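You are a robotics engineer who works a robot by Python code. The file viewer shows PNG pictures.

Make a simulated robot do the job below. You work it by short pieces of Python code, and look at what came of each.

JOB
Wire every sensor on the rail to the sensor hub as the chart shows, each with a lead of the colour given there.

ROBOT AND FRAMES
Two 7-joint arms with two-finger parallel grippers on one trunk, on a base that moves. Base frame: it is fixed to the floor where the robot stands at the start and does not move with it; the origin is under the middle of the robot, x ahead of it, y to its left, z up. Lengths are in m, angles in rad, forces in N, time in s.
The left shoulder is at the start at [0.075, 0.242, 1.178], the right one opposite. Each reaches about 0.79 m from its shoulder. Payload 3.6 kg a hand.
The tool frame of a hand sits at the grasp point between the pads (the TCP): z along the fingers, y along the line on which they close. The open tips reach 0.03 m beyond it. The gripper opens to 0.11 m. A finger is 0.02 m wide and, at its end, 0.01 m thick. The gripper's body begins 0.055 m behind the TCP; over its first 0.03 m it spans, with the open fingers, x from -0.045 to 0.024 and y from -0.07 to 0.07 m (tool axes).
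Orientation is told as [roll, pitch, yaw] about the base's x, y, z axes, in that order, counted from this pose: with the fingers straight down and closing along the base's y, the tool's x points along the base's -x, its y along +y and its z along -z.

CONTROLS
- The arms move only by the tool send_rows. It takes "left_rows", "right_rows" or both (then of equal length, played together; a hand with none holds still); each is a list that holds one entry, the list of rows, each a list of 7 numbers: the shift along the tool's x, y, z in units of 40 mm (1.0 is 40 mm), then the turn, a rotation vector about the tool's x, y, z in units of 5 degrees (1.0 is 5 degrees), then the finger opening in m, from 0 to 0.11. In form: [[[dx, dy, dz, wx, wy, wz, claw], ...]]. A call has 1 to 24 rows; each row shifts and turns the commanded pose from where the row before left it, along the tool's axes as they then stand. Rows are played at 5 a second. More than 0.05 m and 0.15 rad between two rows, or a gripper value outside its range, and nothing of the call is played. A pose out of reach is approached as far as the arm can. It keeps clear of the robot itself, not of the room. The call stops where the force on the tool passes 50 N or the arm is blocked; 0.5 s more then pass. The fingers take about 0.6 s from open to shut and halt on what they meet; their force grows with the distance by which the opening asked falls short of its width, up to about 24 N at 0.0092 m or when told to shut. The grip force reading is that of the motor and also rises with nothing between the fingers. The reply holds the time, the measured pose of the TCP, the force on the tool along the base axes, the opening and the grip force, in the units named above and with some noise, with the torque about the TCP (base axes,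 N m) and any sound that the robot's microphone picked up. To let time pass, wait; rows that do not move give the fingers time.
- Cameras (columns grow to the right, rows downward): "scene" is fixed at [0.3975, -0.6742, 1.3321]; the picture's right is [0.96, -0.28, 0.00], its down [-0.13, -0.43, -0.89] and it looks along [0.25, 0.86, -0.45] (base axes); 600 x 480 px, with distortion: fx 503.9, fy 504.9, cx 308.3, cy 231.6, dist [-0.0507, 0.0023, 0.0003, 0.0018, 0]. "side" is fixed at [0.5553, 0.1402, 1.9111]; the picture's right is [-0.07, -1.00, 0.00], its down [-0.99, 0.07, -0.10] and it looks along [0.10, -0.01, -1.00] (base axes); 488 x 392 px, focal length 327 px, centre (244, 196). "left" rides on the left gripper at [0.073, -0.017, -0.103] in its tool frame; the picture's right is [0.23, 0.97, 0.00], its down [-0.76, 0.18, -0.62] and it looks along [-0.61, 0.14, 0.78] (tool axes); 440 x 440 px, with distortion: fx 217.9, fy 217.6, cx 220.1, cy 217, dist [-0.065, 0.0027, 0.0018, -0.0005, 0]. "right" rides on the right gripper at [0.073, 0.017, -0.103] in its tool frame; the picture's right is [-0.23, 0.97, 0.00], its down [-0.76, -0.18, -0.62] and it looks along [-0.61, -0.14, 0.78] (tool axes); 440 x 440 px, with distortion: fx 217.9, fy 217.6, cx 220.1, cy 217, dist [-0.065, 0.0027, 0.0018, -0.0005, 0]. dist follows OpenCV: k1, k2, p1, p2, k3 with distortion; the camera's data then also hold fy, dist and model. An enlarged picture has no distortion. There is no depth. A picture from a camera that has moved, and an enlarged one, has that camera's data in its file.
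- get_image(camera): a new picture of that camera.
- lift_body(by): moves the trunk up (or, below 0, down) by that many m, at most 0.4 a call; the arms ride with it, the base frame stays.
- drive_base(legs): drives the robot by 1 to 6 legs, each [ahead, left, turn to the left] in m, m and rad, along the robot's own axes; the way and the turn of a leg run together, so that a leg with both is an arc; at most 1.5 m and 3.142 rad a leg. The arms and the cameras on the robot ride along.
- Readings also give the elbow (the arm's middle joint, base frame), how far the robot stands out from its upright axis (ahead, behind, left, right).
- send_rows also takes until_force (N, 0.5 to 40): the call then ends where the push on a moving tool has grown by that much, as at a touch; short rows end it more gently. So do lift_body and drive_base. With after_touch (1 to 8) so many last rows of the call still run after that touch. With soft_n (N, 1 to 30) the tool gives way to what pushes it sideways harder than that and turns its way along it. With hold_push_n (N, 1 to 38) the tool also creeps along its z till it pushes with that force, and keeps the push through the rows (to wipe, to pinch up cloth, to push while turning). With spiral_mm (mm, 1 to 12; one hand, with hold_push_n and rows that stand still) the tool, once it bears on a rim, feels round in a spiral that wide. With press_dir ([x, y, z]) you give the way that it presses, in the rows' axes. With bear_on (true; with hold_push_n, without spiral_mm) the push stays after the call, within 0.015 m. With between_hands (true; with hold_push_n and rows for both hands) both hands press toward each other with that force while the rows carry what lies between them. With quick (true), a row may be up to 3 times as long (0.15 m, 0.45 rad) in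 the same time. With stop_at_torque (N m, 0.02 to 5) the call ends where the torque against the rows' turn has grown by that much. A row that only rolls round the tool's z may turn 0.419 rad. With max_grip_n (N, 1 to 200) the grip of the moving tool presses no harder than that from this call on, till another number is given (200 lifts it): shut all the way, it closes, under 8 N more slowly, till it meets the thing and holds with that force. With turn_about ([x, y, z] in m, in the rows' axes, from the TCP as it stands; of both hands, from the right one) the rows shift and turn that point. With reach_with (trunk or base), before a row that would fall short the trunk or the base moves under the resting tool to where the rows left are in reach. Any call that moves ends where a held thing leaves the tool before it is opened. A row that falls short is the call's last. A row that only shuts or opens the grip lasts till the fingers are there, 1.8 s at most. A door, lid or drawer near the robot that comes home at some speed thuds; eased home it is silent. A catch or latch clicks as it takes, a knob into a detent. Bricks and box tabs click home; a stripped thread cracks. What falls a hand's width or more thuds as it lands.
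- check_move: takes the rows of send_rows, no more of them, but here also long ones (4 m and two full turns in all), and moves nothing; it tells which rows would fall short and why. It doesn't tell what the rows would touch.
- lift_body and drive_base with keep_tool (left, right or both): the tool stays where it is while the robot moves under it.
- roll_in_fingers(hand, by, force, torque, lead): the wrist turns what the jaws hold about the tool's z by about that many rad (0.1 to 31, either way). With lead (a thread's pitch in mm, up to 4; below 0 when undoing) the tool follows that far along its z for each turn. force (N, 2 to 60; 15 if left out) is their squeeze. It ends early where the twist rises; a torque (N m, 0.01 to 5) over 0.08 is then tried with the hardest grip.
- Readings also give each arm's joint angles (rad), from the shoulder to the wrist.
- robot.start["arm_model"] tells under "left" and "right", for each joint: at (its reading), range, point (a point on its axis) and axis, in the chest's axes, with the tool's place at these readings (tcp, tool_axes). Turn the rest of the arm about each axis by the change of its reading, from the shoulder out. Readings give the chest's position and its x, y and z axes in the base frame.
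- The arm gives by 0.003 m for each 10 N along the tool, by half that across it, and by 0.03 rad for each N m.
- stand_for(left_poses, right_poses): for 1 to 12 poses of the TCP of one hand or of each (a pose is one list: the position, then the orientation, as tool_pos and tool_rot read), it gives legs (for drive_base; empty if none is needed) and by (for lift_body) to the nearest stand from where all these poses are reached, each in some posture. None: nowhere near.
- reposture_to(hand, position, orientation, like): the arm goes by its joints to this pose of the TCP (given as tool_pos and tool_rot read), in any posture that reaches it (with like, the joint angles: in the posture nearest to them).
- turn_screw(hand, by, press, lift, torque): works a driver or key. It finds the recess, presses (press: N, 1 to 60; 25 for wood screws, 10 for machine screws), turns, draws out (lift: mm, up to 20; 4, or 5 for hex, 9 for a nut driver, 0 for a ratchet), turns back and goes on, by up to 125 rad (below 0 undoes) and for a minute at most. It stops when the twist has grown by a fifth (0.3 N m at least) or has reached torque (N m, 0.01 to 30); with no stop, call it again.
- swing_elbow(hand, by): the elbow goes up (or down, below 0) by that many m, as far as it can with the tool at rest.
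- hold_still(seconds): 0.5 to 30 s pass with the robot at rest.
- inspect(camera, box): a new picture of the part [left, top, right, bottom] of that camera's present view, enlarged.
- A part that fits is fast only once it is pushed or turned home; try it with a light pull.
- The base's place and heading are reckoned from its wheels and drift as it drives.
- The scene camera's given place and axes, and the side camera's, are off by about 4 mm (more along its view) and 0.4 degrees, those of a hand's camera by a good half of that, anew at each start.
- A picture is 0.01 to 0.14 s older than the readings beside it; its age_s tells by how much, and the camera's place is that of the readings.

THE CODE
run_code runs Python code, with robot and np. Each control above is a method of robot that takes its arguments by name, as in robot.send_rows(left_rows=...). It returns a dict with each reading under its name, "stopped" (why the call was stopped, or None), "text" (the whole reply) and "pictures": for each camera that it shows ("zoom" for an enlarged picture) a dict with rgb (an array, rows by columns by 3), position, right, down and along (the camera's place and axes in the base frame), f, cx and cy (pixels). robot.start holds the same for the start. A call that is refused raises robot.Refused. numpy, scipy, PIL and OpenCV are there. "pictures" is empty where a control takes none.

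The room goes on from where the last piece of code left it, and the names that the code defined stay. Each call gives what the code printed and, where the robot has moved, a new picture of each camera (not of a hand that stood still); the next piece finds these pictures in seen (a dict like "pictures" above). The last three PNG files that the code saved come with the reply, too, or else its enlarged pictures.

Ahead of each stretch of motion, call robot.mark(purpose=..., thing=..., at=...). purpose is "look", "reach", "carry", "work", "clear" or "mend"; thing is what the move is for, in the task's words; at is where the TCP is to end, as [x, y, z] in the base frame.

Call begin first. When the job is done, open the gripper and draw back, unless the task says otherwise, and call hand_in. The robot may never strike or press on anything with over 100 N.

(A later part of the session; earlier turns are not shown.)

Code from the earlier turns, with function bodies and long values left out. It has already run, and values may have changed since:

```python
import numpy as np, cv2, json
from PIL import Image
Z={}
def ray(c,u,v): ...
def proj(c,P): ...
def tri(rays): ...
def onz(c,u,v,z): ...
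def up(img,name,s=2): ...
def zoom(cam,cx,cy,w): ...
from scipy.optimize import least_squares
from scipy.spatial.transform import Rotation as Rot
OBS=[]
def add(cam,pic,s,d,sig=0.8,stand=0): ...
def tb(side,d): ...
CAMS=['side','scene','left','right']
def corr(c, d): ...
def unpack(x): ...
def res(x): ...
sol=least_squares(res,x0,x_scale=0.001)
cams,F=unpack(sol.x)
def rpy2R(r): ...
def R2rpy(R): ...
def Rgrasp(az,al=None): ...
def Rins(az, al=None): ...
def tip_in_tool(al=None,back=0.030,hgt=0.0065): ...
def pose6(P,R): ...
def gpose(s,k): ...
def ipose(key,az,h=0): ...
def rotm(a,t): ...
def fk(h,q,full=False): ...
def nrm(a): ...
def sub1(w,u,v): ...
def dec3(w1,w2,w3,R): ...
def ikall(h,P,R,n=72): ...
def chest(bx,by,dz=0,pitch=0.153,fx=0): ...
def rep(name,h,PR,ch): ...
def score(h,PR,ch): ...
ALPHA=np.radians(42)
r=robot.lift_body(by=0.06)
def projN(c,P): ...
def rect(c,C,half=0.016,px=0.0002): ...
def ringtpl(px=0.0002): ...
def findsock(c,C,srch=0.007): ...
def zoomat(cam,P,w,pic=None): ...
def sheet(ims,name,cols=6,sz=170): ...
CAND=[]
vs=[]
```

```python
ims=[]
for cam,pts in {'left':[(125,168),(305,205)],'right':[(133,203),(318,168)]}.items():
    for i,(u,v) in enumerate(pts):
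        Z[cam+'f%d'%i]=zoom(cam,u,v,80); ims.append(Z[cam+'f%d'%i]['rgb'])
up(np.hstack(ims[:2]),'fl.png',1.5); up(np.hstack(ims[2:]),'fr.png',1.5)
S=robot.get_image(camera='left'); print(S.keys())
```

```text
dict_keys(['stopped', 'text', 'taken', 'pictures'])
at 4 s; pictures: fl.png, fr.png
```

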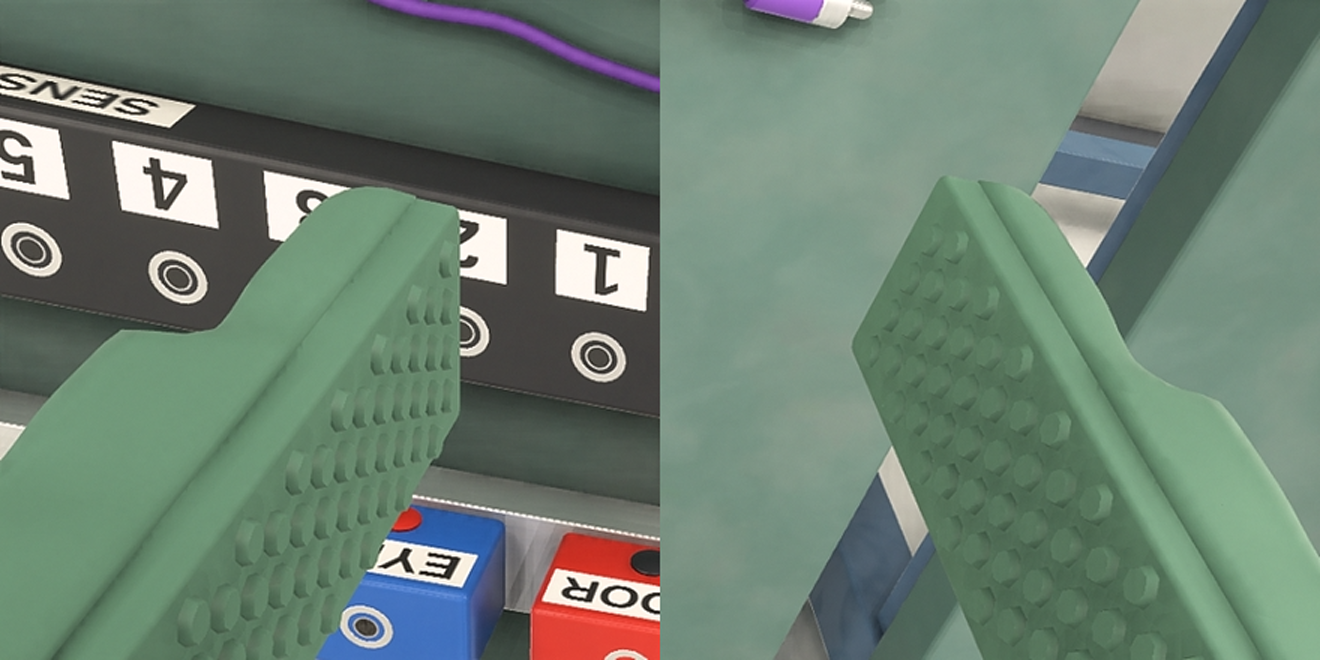

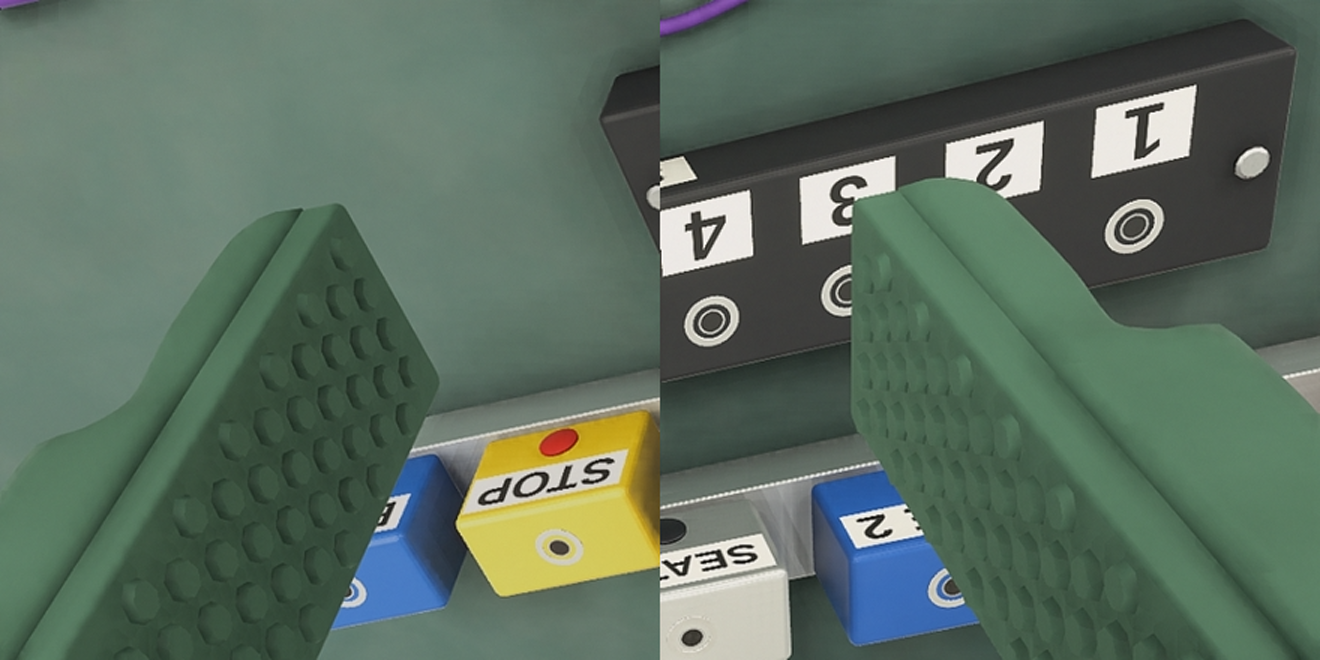

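```python
def tool(r,h): return np.array(r[h+'_tool_pos']),rpy2R(r[h+'_tool_rot'])
CT={}
for h in ('left','right'):
    P,R=tool(robot.start,h); c=robot.start['pictures'][h]
    CT[h]={'position':R.T@(c['position']-P),**{k:R.T@c[k] for k in('right','down','along')}}; print(h,CT[h])
def intool(h,pic):
    o=dict(pic); o.update(CT[h]); return o
FING=[('left',Z['leftf0'],1,-1,459,208),('left',Z['leftf0'],-1,-1,459,417),('left',Z['leftf1'],1,1,284,177),('left',Z['leftf1'],-1,1,191,346),
      ('right',Z['rightf0'],1,-1,342,203),('right',Z['rightf0'],-1,-1,441,381),('right',Z['rightf1'],1,1,192,201),('right',Z['rightf1'],-1,1,192,414)]
OBS+=CAND
add('left',Z['hl2'],2,tb('L',{9:((311,99),(165,60)),8:((476,233),(343,197)),7:((663,398),(541,366)),6:((433,408),(309,376)),5:((578,526),(464,497)),4:((396,556),(281,530)),3:((532,658),(425,633)),2:((358,708),(251,683)),1:((657,828),(562,805))}),0.8,1)
add('right',Z['hr2'],2,tb('R',{10:(None,(246,247)),9:(None,(151,376)),8:(None,(308,389)),7:((422,434),(520,404)),6:(None,(390,518)),5:((464,566),(553,540)),4:((376,652),(459,630)),3:((527,670),(610,649)),2:((428,727),(508,709)),1:((717,706),(801,686))}),0.8,1)
def picid(cam,pic): return (cam,)+tuple(np.round(pic['position']/0.004).astype(int))
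def BA(xprev=None,verbose=True):
    global cams,F,BX,NUIS
    views=[]; vid=[]
    for o in OBS:
        if o[0] in('left','right'):
            j=[i for i,(n,p,a) in enumerate(views) if n==o[0] and np.linalg.norm(p-o[1]['position'])<0.002 and np.linalg.norm(a-o[1]['along'])<0.01]
            if not j: views.append((o[0],o[1]['position'],o[1]['along'])); j=[len(views)-1]
            vid.append(j[0])
        else: vid.append(-1)
    groups={}
    for o,v in zip(OBS,vid): groups.setdefault(id(o[1]),[o[0],o[1],o[6],v,[]])[4].append(o)
    def res(x):
        cs,Fx=unpack(x); r=[]
        off=x[94:97]; wf,zt,yh=x[97:100]; nu=x[100:].reshape(-1,6)
        Rz=Rot.from_euler('z',off[2]).as_matrix(); c0=np.array([0.22,0.16,0])
        for cam,pic,st,v,os_ in groups.values():
            c=corr(pic,cs[cam]+(nu[v] if v>=0 else 0)); P=np.array([Fx[o[2]] for o in os_])
            if st==0 or v<0: P=(P-c0)@Rz.T+c0+[off[0],off[1],0]
            r.append(((projN(c,P)-np.array([[o[3],o[4]] for o in os_]))/np.array([[o[5]] for o in os_])).ravel())
        for h,pic,sx,sy,u,v in FING:
            r.append((projN(corr(intool(h,pic),cs[h]),np.array([sx*wf,sy*yh,zt]))-[u/1.5,v/1.5])/1.5)
        for n in CAMS:
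            s=1 if n in('side','scene') else 0.6
            r.append(cs[n][:3]/(np.array([0.003,0.003,0.006])*s)); r.append(cs[n][3:]/(0.005*s))
        r.append(off/[0.004,0.004,0.006]); r.append((np.array([wf,zt,yh])-[0.01,0.03,0.055])/[0.001,0.001,0.0004])
        r.append((nu/np.array([0.0005]*3+[0.0012]*3)).ravel())
        return np.concatenate(r)
    x0=np.zeros(100+6*len(views)); x0[:len(xprev)]=xprev
    if len(xprev)<100: x0[97:100]=[0.01,0.03,0.055]
    so=least_squares(res,x0,x_scale=0.001,loss='soft_l1',f_scale=2)
    cams,F=unpack(so.x); BX=so.x; sg=np.sqrt(np.diag(np.linalg.inv(so.jac.T@so.jac))); NUIS=so.x[100:].reshape(-1,6)
    if verbose:
        print('rms',np.sqrt(np.mean(so.fun**2)).round(2),'max',np.abs(so.fun).max().round(1)); print(so.x[24:34]); print(sg[24:34]); print('off',so.x[94:100],sg[94:100])
        for i,n in enumerate(CAMS): print(n,cams[n],sg[6*i:6*i+6])
        print((NUIS*1000).round(1))
BA(sol.x)
```

```text
left {'position': array([ 0.0721, -0.0163, -0.103 ]), 'right': array([0.2267, 0.974 , 0.0019]), 'down': array([-0.7619,  0.1786, -0.6227]), 'along': array([-0.6069,  0.1397,  0.7824])}
right {'position': array([ 0.0751,  0.018 , -0.1031]), 'right': array([-0.2306,  0.973 , -0.0025]), 'down': array([-0.7596, -0.1815, -0.6245]), 'along': array([-0.6082, -0.1421,  0.7809])}
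rms 0.53 max 2.4
[0.8091 0.1658 0.8792 0.0203 0.8972 0.1676 0.9152 0.0204 0.8566 0.0492]
[0.0009 0.0006 0.0013 0.0015 0.0009 0.0007 0.0013 0.0014 0.0013 0.0001]
off [-0.0014 -0.0003 -0.0053  0.0096  0.0295  0.0554] [0.0009 0.001  0.0014 0.0001 0.0009 0.0004]
side [ 0.0018  0.0016  0.0009 -0.0033 -0.0018 -0.0021] [0.0015 0.0023 0.0013 0.0021 0.0013 0.0014]
scene [ 0.0024  0.0018  0.0039  0.0043 -0.0067  0.0017] [0.0014 0.0013 0.0011 0.0007 0.0014 0.0015]
left [-0.0014 -0.0008 -0.0012 -0.0067  0.0029  0.0013] [0.0003 0.0006 0.0012 0.0019 0.0014 0.0012]
right [ 0.0013  0.0008  0.0084  0.0007  0.0022 -0.0002] [0.0003 0.0006 0.0011 0.0017 0.0014 0.0011]
[[ 0.2  0.2 -0.  -0.6  0.4  0.3]
 [-0.2  0.  -0.1  0.2 -0.6 -0.2]
 [ 0.4 -0.5 -0.6  0.5  1.   0.2]
 [-0.8  0.1  0.5 -0.5 -0.3 -0.6]]
at 4 s; pictures: none, as the robot has not moved
```

```python
S=r
for h in('left','right'):
    P,R=tool(S,h)
    for i in range(3):
        c=robot.get_image(camera=h)['pictures'][h]; print(h,c['position'],c['along'],R.T@(c['position']-P))
    c=seen[h]; print(' seen',c['position'],R.T@(c['position']-P),R.T@c['right'],R.T@c['down'],R.T@c['along'])
def rows_from(P,R,poses):
    rows=[]
    for Pn,Rn,cl in poses:
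        rows.append([float(v) for v in list(R.T@(Pn-P)/0.04)+list(Rot.from_matrix(R.T@Rn).as_rotvec()/np.radians(5))+[cl]]); P,R=Pn,Rn
    return rows
def shift(PR,d): return PR[0]+np.array(d),PR[1]
seq=[shift(gpose('L',1),[0,0,0.06]),gpose('L',1),shift(gpose('L',1),[0,-0.03,0.08]),ipose(('S',2),np.radians(-30),0.05),ipose(('S',2),np.radians(-30)),shift(gpose('L',2),[0,0,0.1]),gpose('L',2),shift(gpose('L',2),[0,-0.03,0.1]),ipose(('H',10),np.radians(-55),0.05),ipose(('H',10),np.radians(-55)),shift(gpose('L',10),[0,0,0.1]),gpose('L',10)]
print(robot.check_move(left_rows=[rows_from(*tool(S,'left'),[(p,R,0.024) for p,R in seq[:7]])])['text'])
seqr=[shift(gpose('R',1),[0,0,0.06]),gpose('R',1),shift(gpose('R',1),[0,0.03,0.08]),ipose(('H',1),np.radians(55),0.05),ipose(('H',1),np.radians(55))]
print(robot.check_move(right_rows=[rows_from(*tool(S,'right'),[(p,R,0.024) for p,R in seqr])])['text'])
```

```text
left [0.5476 0.4356 1.3418] [ 0.6044  0.1438 -0.7837] [ 0.0733 -0.0159 -0.1029]
left [0.5476 0.4356 1.3418] [ 0.6044  0.1438 -0.7837] [ 0.0733 -0.0159 -0.1029]
left [0.5476 0.4356 1.3418] [ 0.6044  0.1438 -0.7837] [ 0.0733 -0.0159 -0.1029]
 seen [0.5476 0.4356 1.3418] [ 0.0733 -0.0159 -0.1029] [0.2271 0.9739 0.001 ] [-0.762   0.1785 -0.6225] [-0.6065  0.1406  0.7826]
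right [0.5584 0.1272 1.3529] [ 0.604  -0.1407 -0.7844] [ 0.0729  0.017  -0.1029]
right [0.5584 0.1272 1.3529] [ 0.604  -0.1407 -0.7844] [ 0.0729  0.017  -0.1029]
right [0.5584 0.1272 1.3529] [ 0.604  -0.1407 -0.7844] [ 0.0729  0.017  -0.1029]
 seen [0.5584 0.1272 1.3529] [ 0.0729  0.017  -0.1029] [-0.2281  0.9736 -0.0006] [-0.7614 -0.1787 -0.6231] [-0.6067 -0.1417  0.7821]
every row is in reach
right hand would fall short: row 1, 2, 3, 4 (row 1: joint 7 at its end (1 is at the shoulder); short by 0.263 m and 1.274 rad; another posture of the arm reaches the last pose; with reach_with the robot looks for a place from which the rows are in reach)
at 4 s; pictures: scene, side
```

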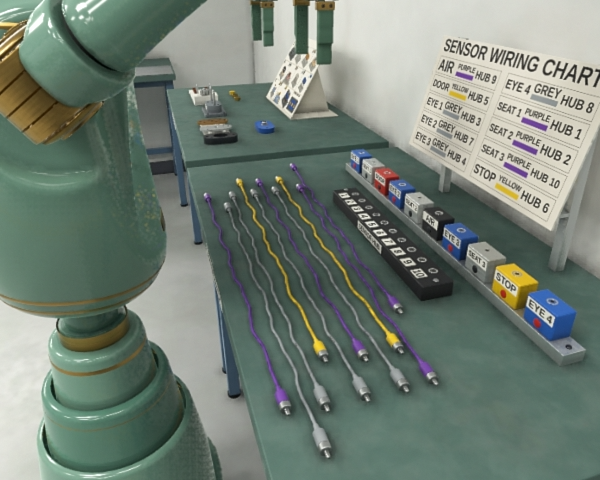

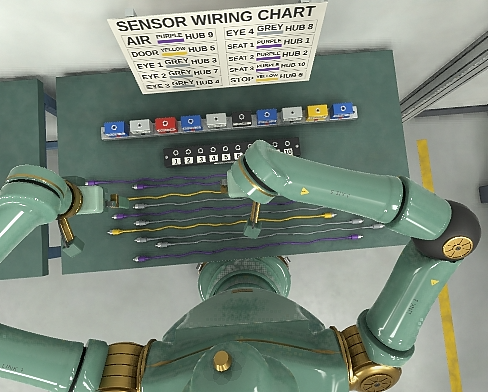

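```python
ph=np.radians(13.15); tl=np.radians(38.53)
for h,s in(('left',1),('right',-1)):
    al=np.array([-np.sin(tl)*np.cos(ph),s*np.sin(tl)*np.sin(ph),np.cos(tl)]); rt=np.array([s*np.sin(ph),np.cos(ph),0])
    CT[h]={'position':np.array([0.075*np.cos(ph),-s*0.075*np.sin(ph),-0.103]),'right':rt,'down':np.cross(al,rt),'along':al}
def toolcam(h,c=None):
    c=c or robot.get_image(camera=h)['pictures'][h]
    M=np.array([c['right'],c['down'],c['along']]).T; Mt=np.array([CT[h][k] for k in('right','down','along')]).T
    U,_,Vt=np.linalg.svd(M@Mt.T); R=U@Vt
    return c['position']-R@CT[h]['position'],R
for h in('left','right'): P,R=toolcam(h); print(P,R2rpy(R))
BA(BX)
def chestof(r): return np.array(r['chest position']),np.array(r['chest axes']).T
ch=chestof(S)
tgt=shift(gpose('R',1),[0,0.0,0.14])
s,D=ikall('right',ch[1].T@(tgt[0]-ch[0]),ch[1].T@tgt[1])
s=[x for x in s if x[1][5]<0 and x[1][0]>0]; b=max(s,key=lambda x:x[0]); print(b); qR=b[1]
q0=np.array(S['right_joint angles'])
for t in np.linspace(0,1,13):
    P,R,pts,_=fk('right',q0+(qR-q0)*t,True); w=lambda p: (ch[0]+ch[1]@p).round(2)
    print(round(t,2),'tip',w(P+0.03*R[:,2]),'cam',w(P+R@[0.085,0.02,-0.11]),'wrist',w(pts[5]),'elbow',w(pts[3]))
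```

```text
[0.6203 0.4529 1.2386] [-0.0002  0.0022  0.0036]
[0.6311 0.1103 1.2496] [-0.0005  0.0037  0.0024]
rms 0.51 max 2.3
[0.8085 0.1661 0.8792 0.018  0.8966 0.1677 0.9151 0.0182 0.8567 0.0492]
[0.0009 0.0006 0.0012 0.0015 0.0008 0.0006 0.0013 0.0014 0.0012 0.0001]
off [-0.0009 -0.0007 -0.0054  0.0096  0.0294  0.0553] [0.0008 0.001  0.0014 0.0001 0.0009 0.0004]
side [ 0.0013  0.002   0.0009 -0.0032 -0.0014  0.0004] [0.0015 0.0023 0.0013 0.0022 0.0013 0.0014]
scene [ 0.0002  0.0017  0.0039  0.0042 -0.0046  0.0029] [0.0014 0.0013 0.0011 0.0007 0.0014 0.0015]
left [-0.001   0.0002 -0.0005 -0.0055  0.0018  0.0026] [0.0003 0.0006 0.0011 0.0018 0.0014 0.0012]
right [ 0.002  -0.0006  0.0072 -0.0002  0.0008  0.0018] [0.0002 0.0006 0.0011 0.0016 0.0014 0.0011]
[[ 0.3  0.1 -0.2 -0.5  0.7  0.6]
 [-0.2  0.2  0.1 -0.2 -0.6 -0.3]
 [ 0.4 -0.3 -0.1  0.2  0.8  0. ]
 [-0.5  0.   0.1 -0.2 -0.6 -0. ]]
(np.float64(0.4392823070556897), array([ 1.844 ,  0.1984, -2.1263,  1.448 ,  2.3846, -2.3644,  0.4946]), array([ 0.3227, -0.2791,  0.0693]))
0.0 tip [0.63 0.11 1.22] cam [0.55 0.13 1.36] wrist [0.63 0.11 1.44] elbow [ 0.53 -0.16  1.41]
0.08 tip [0.62 0.17 1.21] cam [0.56 0.16 1.36] wrist [0.65 0.11 1.42] elbow [ 0.54 -0.16  1.4 ]
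0.17 tip [0.61 0.24 1.22] cam [0.58 0.19 1.37] wrist [0.66 0.11 1.4 ] elbow [ 0.54 -0.15  1.39]
0.25 tip [0.63 0.29 1.24] cam [0.62 0.22 1.39] wrist [0.67 0.11 1.37] elbow [ 0.55 -0.15  1.38]
0.33 tip [0.68 0.32 1.27] cam [0.67 0.22 1.4 ] wrist [0.68 0.11 1.35] elbow [ 0.56 -0.15  1.37]
0.42 tip [0.75 0.32 1.28] cam [0.74 0.2  1.39] wrist [0.69 0.11 1.32] elbow [ 0.56 -0.14  1.36]
0.5 tip [0.82 0.3  1.26] cam [0.8  0.16 1.35] wrist [0.7  0.11 1.3 ] elbow [ 0.57 -0.14  1.35]
0.58 tip [0.87 0.24 1.2 ] cam [0.83 0.11 1.29] wrist [0.71 0.11 1.27] elbow [ 0.57 -0.13  1.34]
0.67 tip [0.89 0.17 1.13] cam [0.82 0.06 1.24] wrist [0.71 0.11 1.25] elbow [ 0.58 -0.13  1.32]
0.75 tip [0.88 0.1  1.07] cam [0.79 0.02 1.19] wrist [0.72 0.11 1.22] elbow [ 0.58 -0.13  1.31]
0.83 tip [0.83 0.03 1.02] cam [ 0.75 -0.    1.16] wrist [0.72 0.11 1.2 ] elbow [ 0.58 -0.13  1.3 ]
0.92 tip [ 0.77 -0.02  1.  ] cam [ 0.72 -0.01  1.16] wrist [0.72 0.11 1.17] elbow [ 0.59 -0.12  1.29]
1.0 tip [ 0.72 -0.06  1.  ] cam [ 0.7  -0.01  1.15] wrist [0.72 0.1  1.14] elbow [ 0.59 -0.12  1.27]
at 4 s; pictures: none, as the robot has not moved
```

```python
from scipy.ndimage import gaussian_filter1d
from scipy.spatial.transform import Slerp
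GAP={'left':0.11,'right':0.11}
def dense(start,wps,vmax,wmax,sm):
    Ps=[start[0]]+[w[0] for w in wps]; Rs=[start[1]]+[w[1] for w in wps]; Cs=[start[2]]+[w[2] for w in wps]
    cost=[0]
    for i in range(len(wps)):
        cost.append(cost[-1]+max(np.linalg.norm(Ps[i+1]-Ps[i])/vmax,Rot.from_matrix(Rs[i].T@Rs[i+1]).magnitude()/wmax,0.05))
    s=np.linspace(0,cost[-1],400); s[-1]=cost[-1]
    P=np.stack([np.interp(s,cost,np.array(Ps)[:,k]) for k in range(3)],1); C=np.interp(s,cost,Cs)
    Q=Slerp(cost,Rot.from_matrix(np.array(Rs)))(s).as_quat()
    for i in range(1,400):
        if Q[i]@Q[i-1]<0: Q[i]=-Q[i]
    X=np.hstack([P,Q])
    if len(wps)>1 and sm>0:
        Xp=np.vstack([2*X[0]-X[:0:-1],X,2*X[-1]-X[-2::-1]]); X=gaussian_filter1d(Xp,min(sm/s[1],90),axis=0)[399:799]
    return s,X,C
def plan(goals,vmax=0.04,wmax=0.13,sm=0.5,start=None):
    D={}; st={}
    for h,w in goals.items():
        st[h]=(start or {}).get(h) or toolcam(h); D[h]=dense((*st[h],GAP[h]),w,vmax,wmax,sm)
    T=max(d[0][-1] for d in D.values()); N=int(np.ceil(T+(1.4 if T>2 else 0.6)))
    v=np.ones(N)
    if N>=4: v[0]=0.55; v[-1]=0.35; v[-2]=0.75
    elif N>=2: v[-1]=0.6
    u=np.cumsum(v)/v.sum(); out={}
    for h,(s,X,C) in D.items():
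        poses=[]
        for t in u*s[-1]:
            x=np.array([np.interp(t,s,X[:,k]) for k in range(7)]); poses.append((x[:3],Rot.from_quat(x[3:]).as_matrix(),float(np.clip(np.interp(t,s,C),0,0.11))))
        out[h]=rows_from(*st[h],poses)
    return out
def brief(r,hs=('left','right')):
    t=f"t={r['clock']} stopped={r['stopped']}"
    for h in hs: t+=f"\n  {h}: pos={r[h+'_tool_pos']} F={r[h+'_wrist_force']} T={r[h+'_wrist_torque']} gap={r[h+'_finger_gap']} grip={r[h+'_grasp_force']} q={np.round(r[h+'_joint angles'],2)} el={np.round(r[h+'_elbow'],2)}"
    std=('clock','left_','right_','trunk','robot x','stands','chest')
    ex=[l for l in r['text'].split('\n') if not l.startswith(std)]
    print(t,*ex,sep='\n  ' if ex else '')
def move(goals,vmax=0.04,wmax=0.13,sm=0.5,check=True,**kw):
    global S
    rows=plan(goals,vmax,wmax,sm); N=len(next(iter(rows.values())))
    if check and N<=24:
        c=robot.check_move(**{h+'_rows':[r] for h,r in rows.items()})['text']
        if 'every row is in reach' not in c: raise RuntimeError(c)
    cuts=[0,N] if N<=24 else [0,N//2,N]
    for a,b in zip(cuts[:-1],cuts[1:]):
        S=robot.send_rows(**{h+'_rows':[r[a:b]] for h,r in rows.items()},**kw)
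        if S['stopped']: break
    for h,w in goals.items(): GAP[h]=w[-1][2]
    print('rows',N,end=' '); brief(S,tuple(goals))
    for h,w in goals.items():
        P,R=toolcam(h); print('  err',h,((P-w[-1][0])*1000).round(1),(Rot.from_matrix(R@w[-1][1].T).as_rotvec()*1000).round(0))
    return S
OPEN=0.025
pre=shift(gpose('L',1),[0,-0.015,0.05])
robot.mark(purpose='reach',thing='purple lead for SEAT 1, left plug',at=pre[0].tolist())
move({'left':[(*pre,OPEN)]})
robot.mark(purpose='reach',thing='purple lead for SEAT 1, right plug',at=gpose('R',1)[0].tolist())
tgt=shift(gpose('R',1),[0,0.0,0.14]); p6=pose6(*tgt)
S=robot.reposture_to(hand='right',position=p6[:3],orientation=p6[3:],like=[float(v) for v in qR]); brief(S)
```

```text
rows 15 t=8.2 stopped=None
  left: pos=[0.7285, 0.5938, 0.9293] F=[0.1, 0.4, 0.2] T=[0.01, 0.02, 0.0] gap=0.0251 grip=0.0 q=[ 1.46  0.78 -1.84  1.46  1.6  -2.15 -0.03] el=[0.51 0.6  1.18]
  left joints allow a turn about the tool's z of: [2.967, -2.967]
  err left [ 0.5 -0.9  1.8] [ 1.  2. -1.]
t=13.4 stopped=None
  left: pos=[0.7281, 0.594, 0.9293] F=[-0.9, 0.8, -0.1] T=[-0.03, 0.03, -0.02] gap=0.0251 grip=0.1 q=[ 1.46  0.78 -1.84  1.46  1.59 -2.15 -0.04] el=[0.51 0.6  1.18]
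  right: pos=[0.7223, -0.0374, 1.0178] F=[0.5, 0.4, -0.4] T=[0.01, 0.02, 0.03] gap=0.1099 grip=0.0 q=[ 1.84  0.2  -2.13  1.44  2.38 -2.35  0.48] el=[ 0.59 -0.12  1.28]
at 13 s; pictures: scene, right, left, side
```

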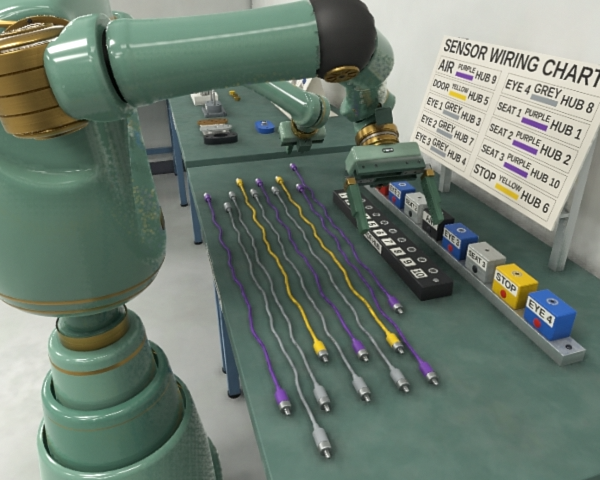

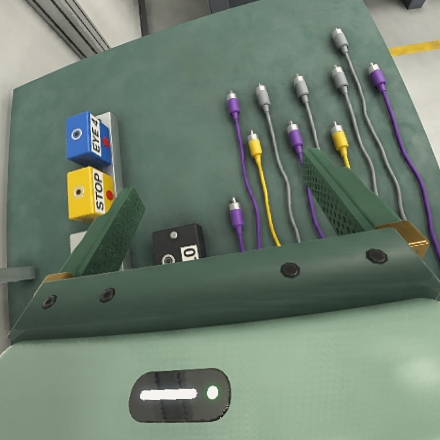

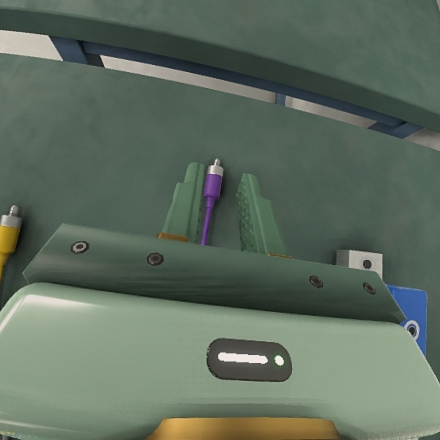

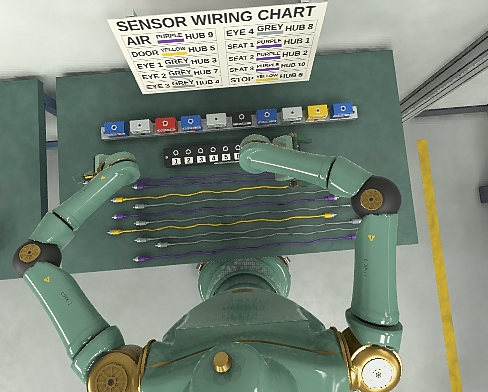

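```python
def drawplug(img,c,tip,d,s,col=(255,0,0)):
    # d: unit vector toward the pin
    v=nrm(tip-c['position']); n=nrm(np.cross(d,v)); m=np.cross(n,d)
    def P(p): return tuple((projN(c,p)*s*16-8).astype(int))
    for a,b,r in((0,0.009,0.0025),(0.009,0.039,0.008),(0.039,0.0492,0.003)):
        for sg in(-1,1): cv2.line(img,P(tip-a*d+sg*r*n),P(tip-b*d+sg*r*n),col,1,cv2.LINE_AA,4)
    for a,r in((0.009,0.008),(0.039,0.008)):
        pts=np.array([P(tip-a*d+r*(np.cos(t)*n+np.sin(t)*m)) for t in np.linspace(0,2*np.pi,30)])
        cv2.polylines(img,[pts.astype(np.int32)],False,col,1,cv2.LINE_AA,4)
    for a in(0,0.0492): cv2.circle(img,P(tip-a*d),32,(0,255,255),-1,cv2.LINE_AA,4)
def big(z,s=2): return cv2.resize(z['rgb'],None,fx=s,fy=s,interpolation=cv2.INTER_CUBIC)
def showplugs(cam,keys,w,name,s=2):
    z=zoomat(cam,np.mean([F[(*k,'t')]+F[(*k,'b')] for k in keys],0)/2,w); c=corr(z,cams[cam]); img=big(z,s)
    for k in keys: drawplug(img,c,F[(*k,'t')],nrm(F[(*k,'t')]-F[(*k,'b')]),s)
    Image.fromarray(img).save(name); return z
Z['l3']=showplugs('left',[('L',1)],80,'l3.png')
Z['r3']=showplugs('right',[('R',k) for k in range(1,11)],220,'r3.png',2.5)
CAND=[];vs=[]
for cam,groups in {'right':[[('S',9),('S',10)],[('H',10)]],'left':[[('S',1)]]}.items():
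    for g in groups:
        z=zoomat(cam,np.mean([F[k] for k in g],0),110,seen[cam]); c=corr(z,cams[cam])
        for k in g:
            Q,uv,mx,vis=findsock(c,F[k]); vs.append(vis); CAND.append((cam,z,k,uv[0],uv[1],0.6,1)); print(cam,k,((Q-F[k])*1000).round(1),round(mx,2))
sheet(vs,'sock.png',4)
```

```text
right ('S', 9) [ 0.1 -1.2  0. ] 0.82
right ('S', 10) [ 0.  -1.5  0. ] 0.81
right ('H', 10) [-0.4 -1.3  0. ] 0.7
left ('S', 1) [-1.3  0.3  0. ] 0.61
at 13 s; pictures: l3.png, r3.png, sock.png
```

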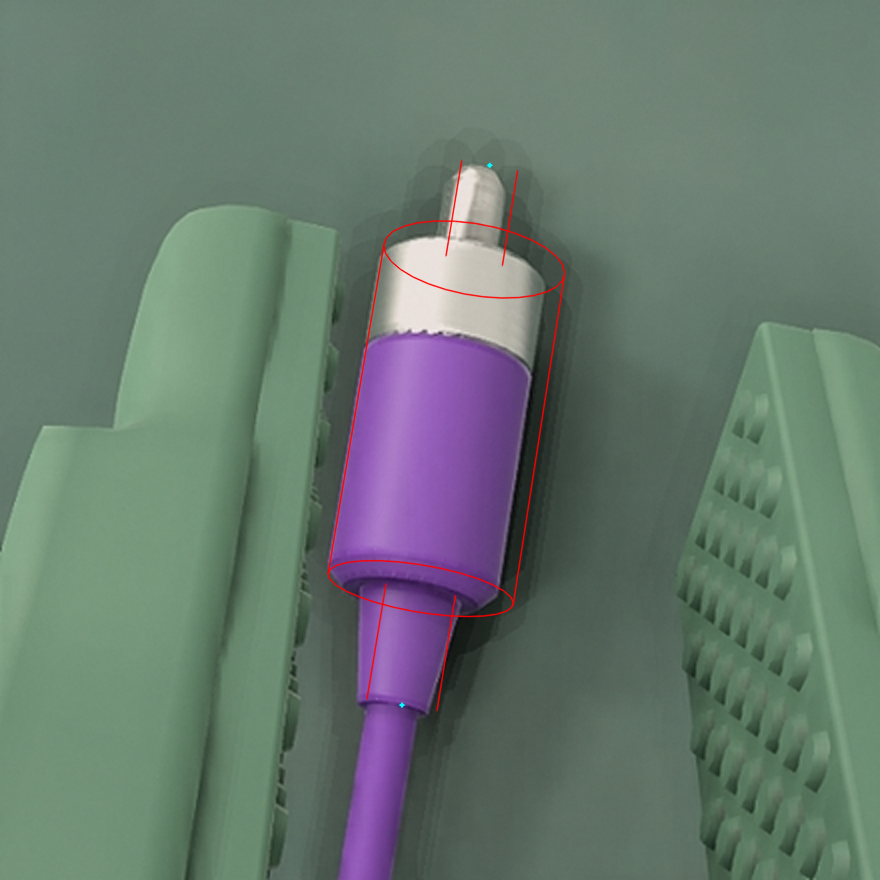

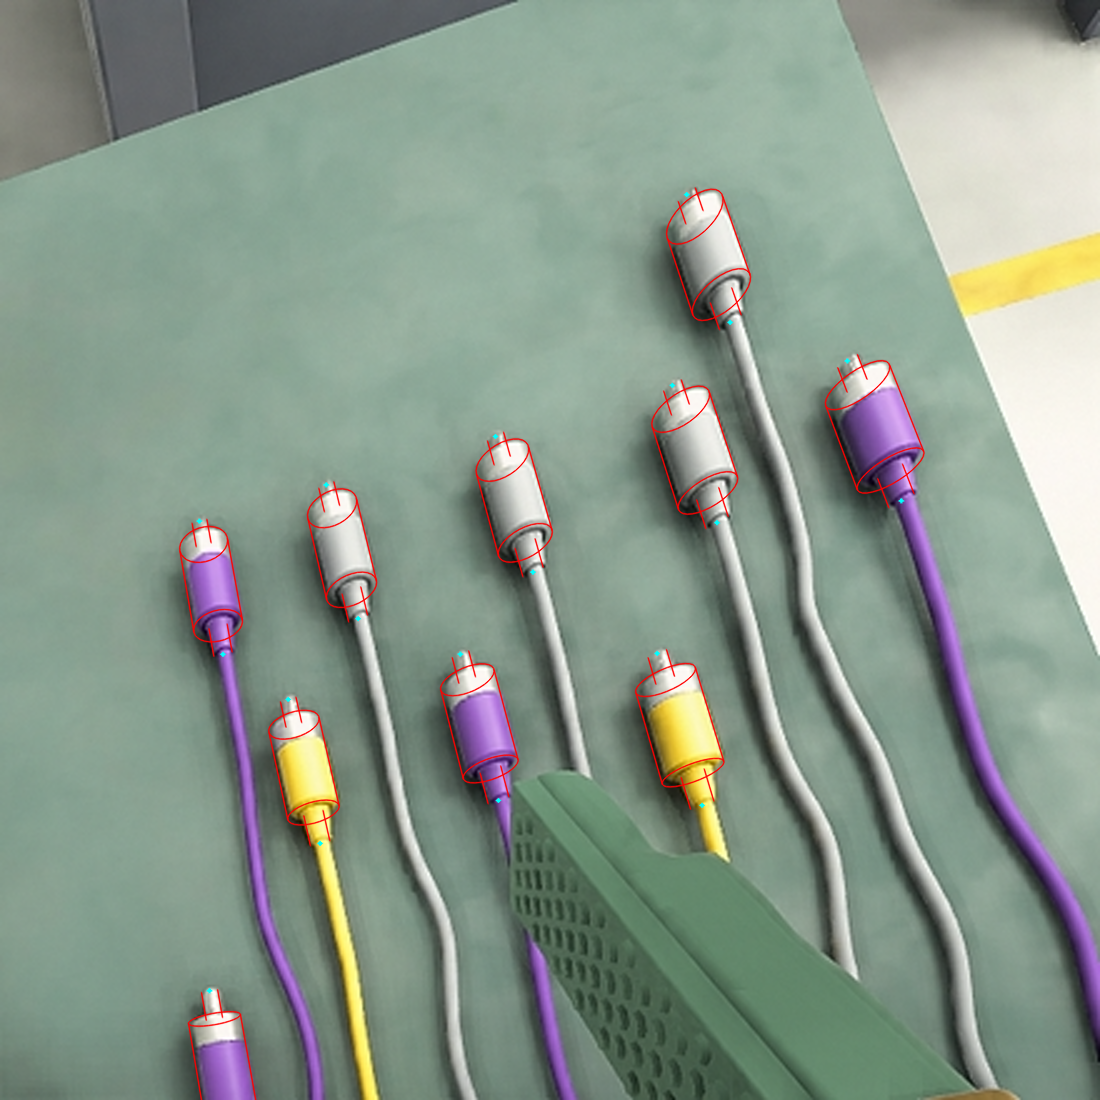

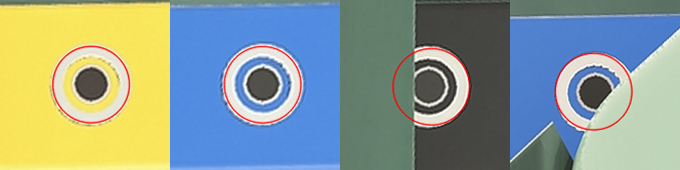

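```python
OBS+=CAND[:3]
add('left',Z['l3'],2,tb('L',{1:((478,166),(393,707))}),1.5,1)
add('right',Z['r3'],2.5,tb('R',{1:((211,989),None),2:(None,(223,652)),3:(None,(321,841)),4:(None,(360,615)),5:(None,(499,798)),6:(None,(534,568)),7:(None,(704,802)),8:(None,(719,517)),9:(None,(732,317)),10:(None,(903,496))}),0.8,1)
BA(BX)
def tip_in_tool(al=None,back=0.0305,hgt=0.0062):
    al=ALPHA if al is None else al
    p=np.array([np.sin(al),0,np.cos(al)]); u=np.array([np.cos(al),0,-np.sin(al)])
    return np.array([-0.0096,0,0.0295])+back*p+hgt*u
gl,gr=gpose('L',1),gpose('R',1)
robot.mark(purpose='reach',thing='both plugs of the purple lead for SEAT 1',at=gr[0].tolist())
move({'left':[(*shift(gl,[0,-0.003,0.025]),OPEN),(*shift(gl,[0,0,0.0]),OPEN)],'right':[(*shift(gr,[0,0.005,0.05]),OPEN),(*shift(gr,[0,0,0.025]),OPEN),(*shift(gr,[0,0,0.0]),OPEN)]},vmax=0.022)
```

```text
rms 0.5 max 2.2
[0.8081 0.1658 0.8799 0.0182 0.8962 0.1674 0.9158 0.0186 0.8573 0.0492]
[0.0004 0.0004 0.0008 0.001  0.0004 0.0004 0.0008 0.001  0.0008 0.0001]
off [-0.0007 -0.0004 -0.0053  0.0096  0.0291  0.0555] [0.0007 0.0009 0.0013 0.0001 0.0006 0.0004]
side [ 0.0012  0.0017  0.0004 -0.0035 -0.0014  0.0001] [0.0014 0.0022 0.0008 0.0021 0.0012 0.0013]
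scene [ 0.0003  0.001   0.0035  0.0042 -0.0048  0.0028] [0.0013 0.001  0.001  0.0006 0.0013 0.0013]
left [-0.001   0.0005 -0.0012 -0.0053  0.0018  0.0025] [0.0003 0.0004 0.0008 0.0016 0.0013 0.0011]
right [ 0.002  -0.0005  0.0066 -0.0009  0.0009  0.0016] [0.0002 0.0004 0.0008 0.0013 0.001  0.001 ]
[[ 0.3  0.2 -0.2 -0.7  0.7  0.6]
 [-0.3  0.1  0.1 -0.1 -0.6 -0.4]
 [ 0.1 -0.4 -0.2  0.5  0.6  0. ]
 [-0.6 -0.   0.  -0.1 -0.7 -0.2]
 [-0.   0.2  0.2 -0.7 -0.  -0.2]
 [ 0.3 -0.1 -0.   0.1  0.3  0.1]]
rows 8 t=15.5 stopped=None
  left: pos=[0.7293, 0.6087, 0.8774] F=[0.3, -0.1, 0.0] T=[-0.01, 0.0, -0.03] gap=0.0251 grip=0.0 q=[ 1.35  0.75 -1.83  1.33  1.44 -1.97 -0.13] el=[0.51 0.59 1.15]
  right: pos=[0.723, -0.037, 0.8767] F=[0.3, 0.6, -0.2] T=[0.02, -0.02, 0.02] gap=0.0256 grip=0.0 q=[ 1.48  0.11 -2.12  1.15  2.01 -2.17  0.35] el=[ 0.58 -0.09  1.17]
  left joints allow a turn about the tool's z of: [2.793, -3.142]
  right joints allow a turn about the tool's z of: [2.793, -3.491]
  err left [-0.1  0.2  1.1] [-2. -5. -3.]
  err right [-0.   1.   0.2] [-4.  3.  2.]
at 15 s; pictures: scene, right, left, side
```

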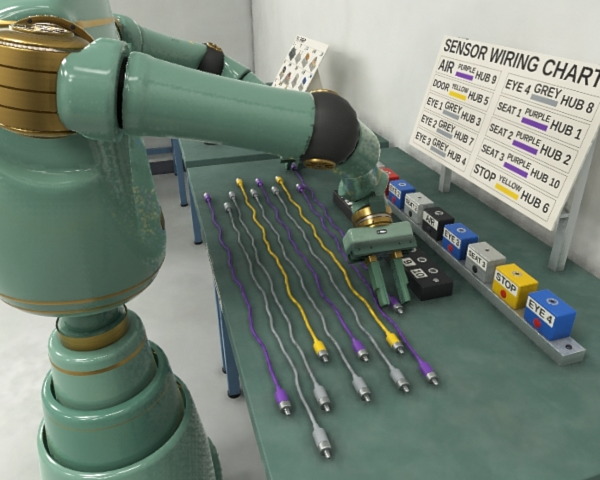

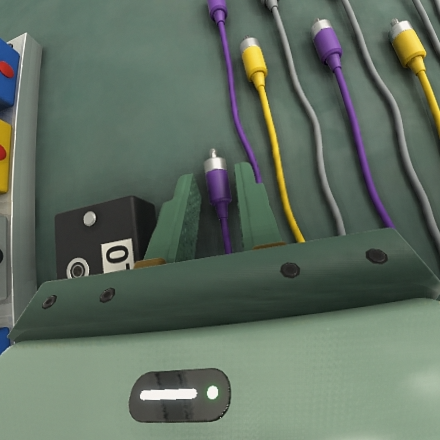

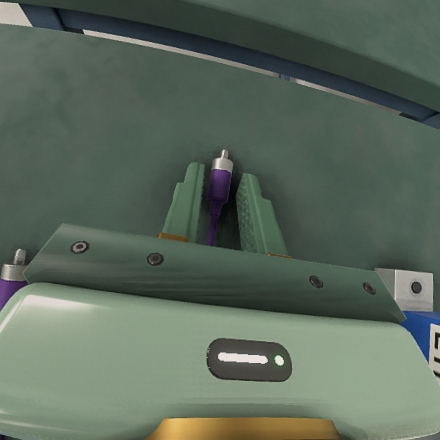

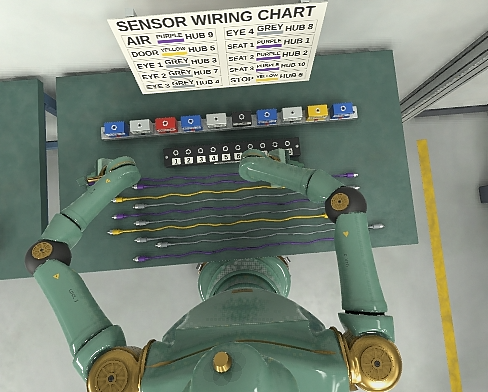

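```python
HOLD={}
def close(keys,fix=True):
    global S
    rows={}
    for h,k in keys.items():
        P,R=toolcam(h); g=gpose(*k); d=np.array([0,0,g[0][2]-P[2]]) if fix else np.zeros(3)
        if abs(d[2])<0.0005: d[:]=0
        rows[h+'_rows']=[[list(map(float,R.T@d/0.04))+[0,0,0,GAP[h]-0.004],[0,0,0,0,0,0,0.0]]]
    S=robot.send_rows(**rows); brief(S,tuple(keys))
    for h,k in keys.items():
        GAP[h]=0.0; P,R=toolcam(h); t=R.T@(F[(*k,'t')]-P); d=R.T@nrm(F[(*k,'t')]-F[(*k,'b')])
        print(h,'tip in tool',t,'dir',d); t[1]=0; d[1]=0; HOLD[h]=[t,nrm(d)]
def showhold(hs,name='hold.png'):
    ims=[];zs={}
    for h in hs:
        z=zoom(h,221 if h=='left' else 216,178,74); c=corr(intool(h,z),cams[h]); img=big(z,1.5); drawplug(img,c,*HOLD[h],1.5); ims.append(img); zs[h]=z
    Image.fromarray(np.hstack(ims)).save(name); return zs
def drawplug(img,c,tip,d,s,col=(255,0,0)):
    v=nrm(tip-c['position']); n=nrm(np.cross(d,v)); m=np.cross(n,d)
    def P(p): return tuple((projN(c,p)*s*16-8).astype(int))
    for a,b,r in((0.001,0.0095,0.0025),(0.0095,0.039,0.0075)):
        for sg in(-1,1): cv2.line(img,P(tip-a*d+sg*r*n),P(tip-b*d+sg*r*n),col,1,cv2.LINE_AA,4)
    for a,r in((0.0095,0.0075),(0.0175,0.0075)):
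        pts=np.array([P(tip-a*d+r*(np.cos(t)*n+np.sin(t)*m)) for t in np.linspace(0,2*np.pi,30)])
        cv2.polylines(img,[pts.astype(np.int32)],False,col,1,cv2.LINE_AA,4)
    for a in(0,0.0492): cv2.circle(img,P(tip-a*d),32,(0,255,255),-1,cv2.LINE_AA,4)
close({'left':('L',1),'right':('R',1)})
H0=showhold(['left','right'])
z=zoomat('scene',F[('R',1,'t')]+[0,0.02,0.01],100); up(z['rgb'],'sc.png',1.5)
```

```text
t=16.1 stopped=None
  left: pos=[0.7307, 0.6096, 0.8782] F=[-1.4, -0.4, -0.9] T=[0.0, -0.03, 0.02] gap=0.0127 grip=24.1 q=[ 1.35  0.74 -1.83  1.32  1.44 -1.97 -0.13] el=[0.51 0.6  1.16]
  right: pos=[0.7233, -0.0375, 0.8766] F=[0.2, 1.6, 1.8] T=[0.0, -0.02, 0.03] gap=0.0127 grip=24.4 q=[ 1.48  0.12 -2.12  1.15  2.01 -2.17  0.35] el=[ 0.58 -0.09  1.16]
  left joints allow a turn about the tool's z of: [2.793, -3.142]
  right joints allow a turn about the tool's z of: [2.793, -3.491]
left tip in tool [ 0.0158 -0.0003  0.0475] dir [ 0.6715 -0.0041  0.741 ]
right tip in tool [0.0147 0.0011 0.0483] dir [0.6658 0.0034 0.7461]
at 16 s; pictures: scene, right, left, side, hold.png, sc.png
```

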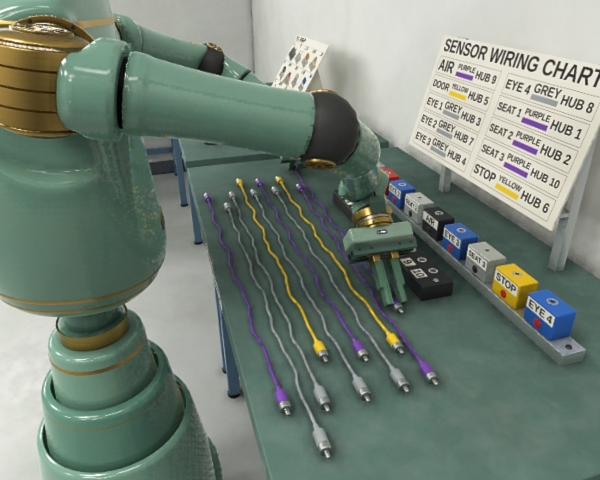

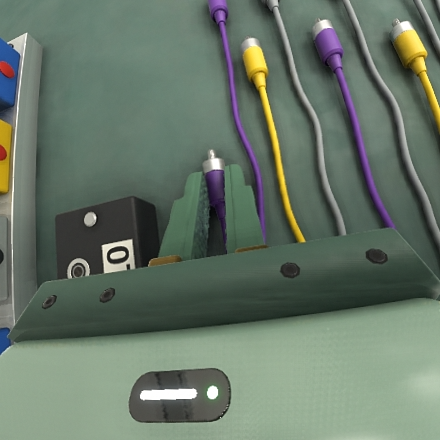

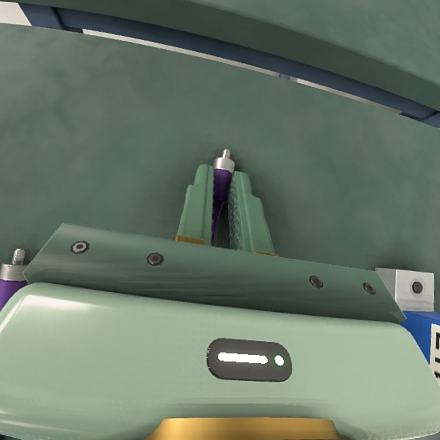

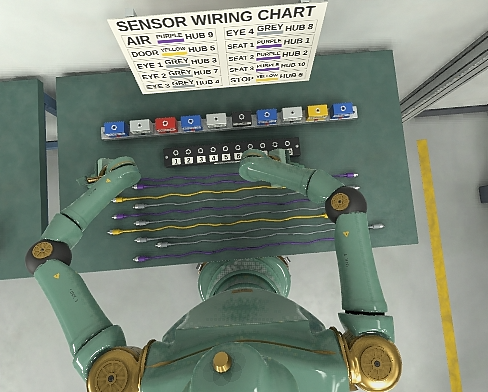

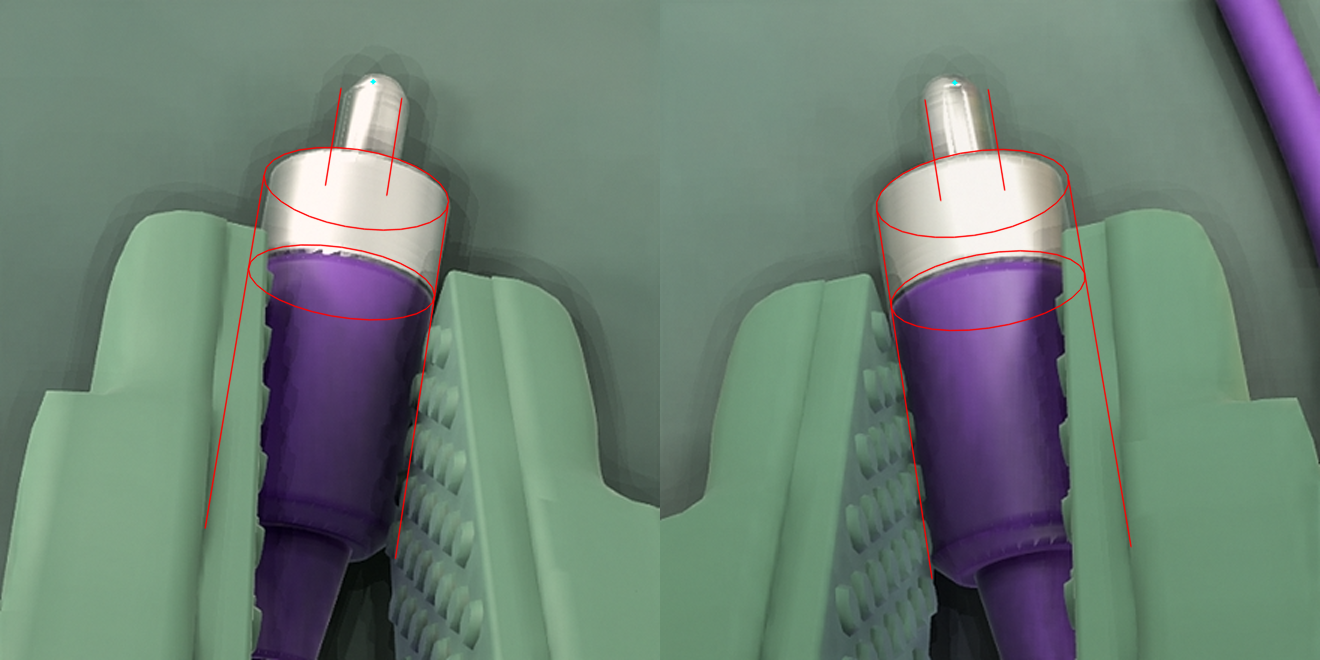

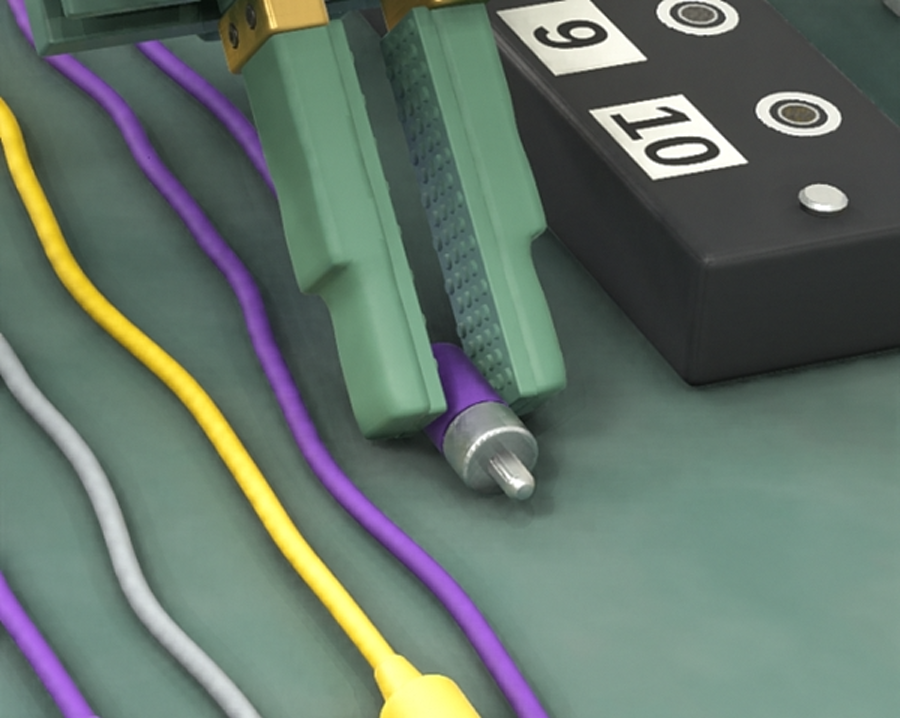

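```python
def hpose(h,key,azd,hgt,dxy=(0,0)):
    t,d=HOLD[h]; R=Rins(np.radians(azd),np.arctan2(d[0],d[2])); return F[key]+[dxy[0],dxy[1],hgt]-R@t,R
def blend(Ra,Rb,f): return Slerp([0,1],Rot.from_matrix(np.array([Ra,Rb])))(f).as_matrix()
def tippose(h,T,R): return np.array(T)-R@HOLD[h][0],R
def carry_wps(h,key,az,hover=0.012,zc=None,via=None,dxy=(0,0)):
    P,R=toolcam(h); T0=P+R@HOLD[h][0]; Pe,Re=hpose(h,key,az,hover,dxy); Te=Pe+Re@HOLD[h][0]; sg=-1 if h=='left' else 1
    zc=zc or F[key][2]+0.045
    T1=T0+[0.0,sg*0.02,0.045]
    T2=Te+[-0.035,-sg*0.02,0]; T2[2]=zc
    if via is not None: T2=np.array([via[0],via[1],zc])
    T3=Te.copy(); T3[2]=max(Te[2]+0.012,zc-0.015)
    return [(*tippose(h,T1,blend(R,Re,0.12)),0.0),(*tippose(h,T2,blend(R,Re,0.92)),0.0),(*tippose(h,T3,Re),0.0),(Pe,Re,0.0)]
AZ={'left':-30,'right':50}; KEY={'left':('S',2),'right':('H',1)}
g={h:carry_wps(h,KEY[h],AZ[h]) for h in KEY}
robot.mark(purpose='carry',thing='purple lead to SEAT 1 and hub 1',at=g['right'][-1][0].tolist())
move(g,vmax=0.035,wmax=0.13)
```

```text
rows 16 t=19.8 stopped=None
  left: pos=[0.8735, 0.4571, 0.9719] F=[-0.2, 0.3, -0.4] T=[0.0, 0.02, -0.02] gap=0.0126 grip=24.0 q=[ 1.23  0.83 -1.25  1.29  1.6  -0.87  0.1 ] el=[0.49 0.61 1.15]
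  right: pos=[0.7936, 0.3311, 0.9367] F=[-0.1, -0.8, -0.7] T=[-0.01, -0.04, -0.02] gap=0.0126 grip=23.9 q=[ 1.3  -0.13 -1.54  0.97  1.18 -0.85  0.61] el=[ 0.56 -0.01  1.13]
  left joints allow a turn about the tool's z of: [2.967, -2.793]
  right joints allow a turn about the tool's z of: [2.793, -3.665]
  err left [ 1.   0.3 -0.5] [3. 0. 8.]
  err right [1.  1.5 0.2] [ 0. -6. -3.]
at 20 s; pictures: scene, right, left, side
```

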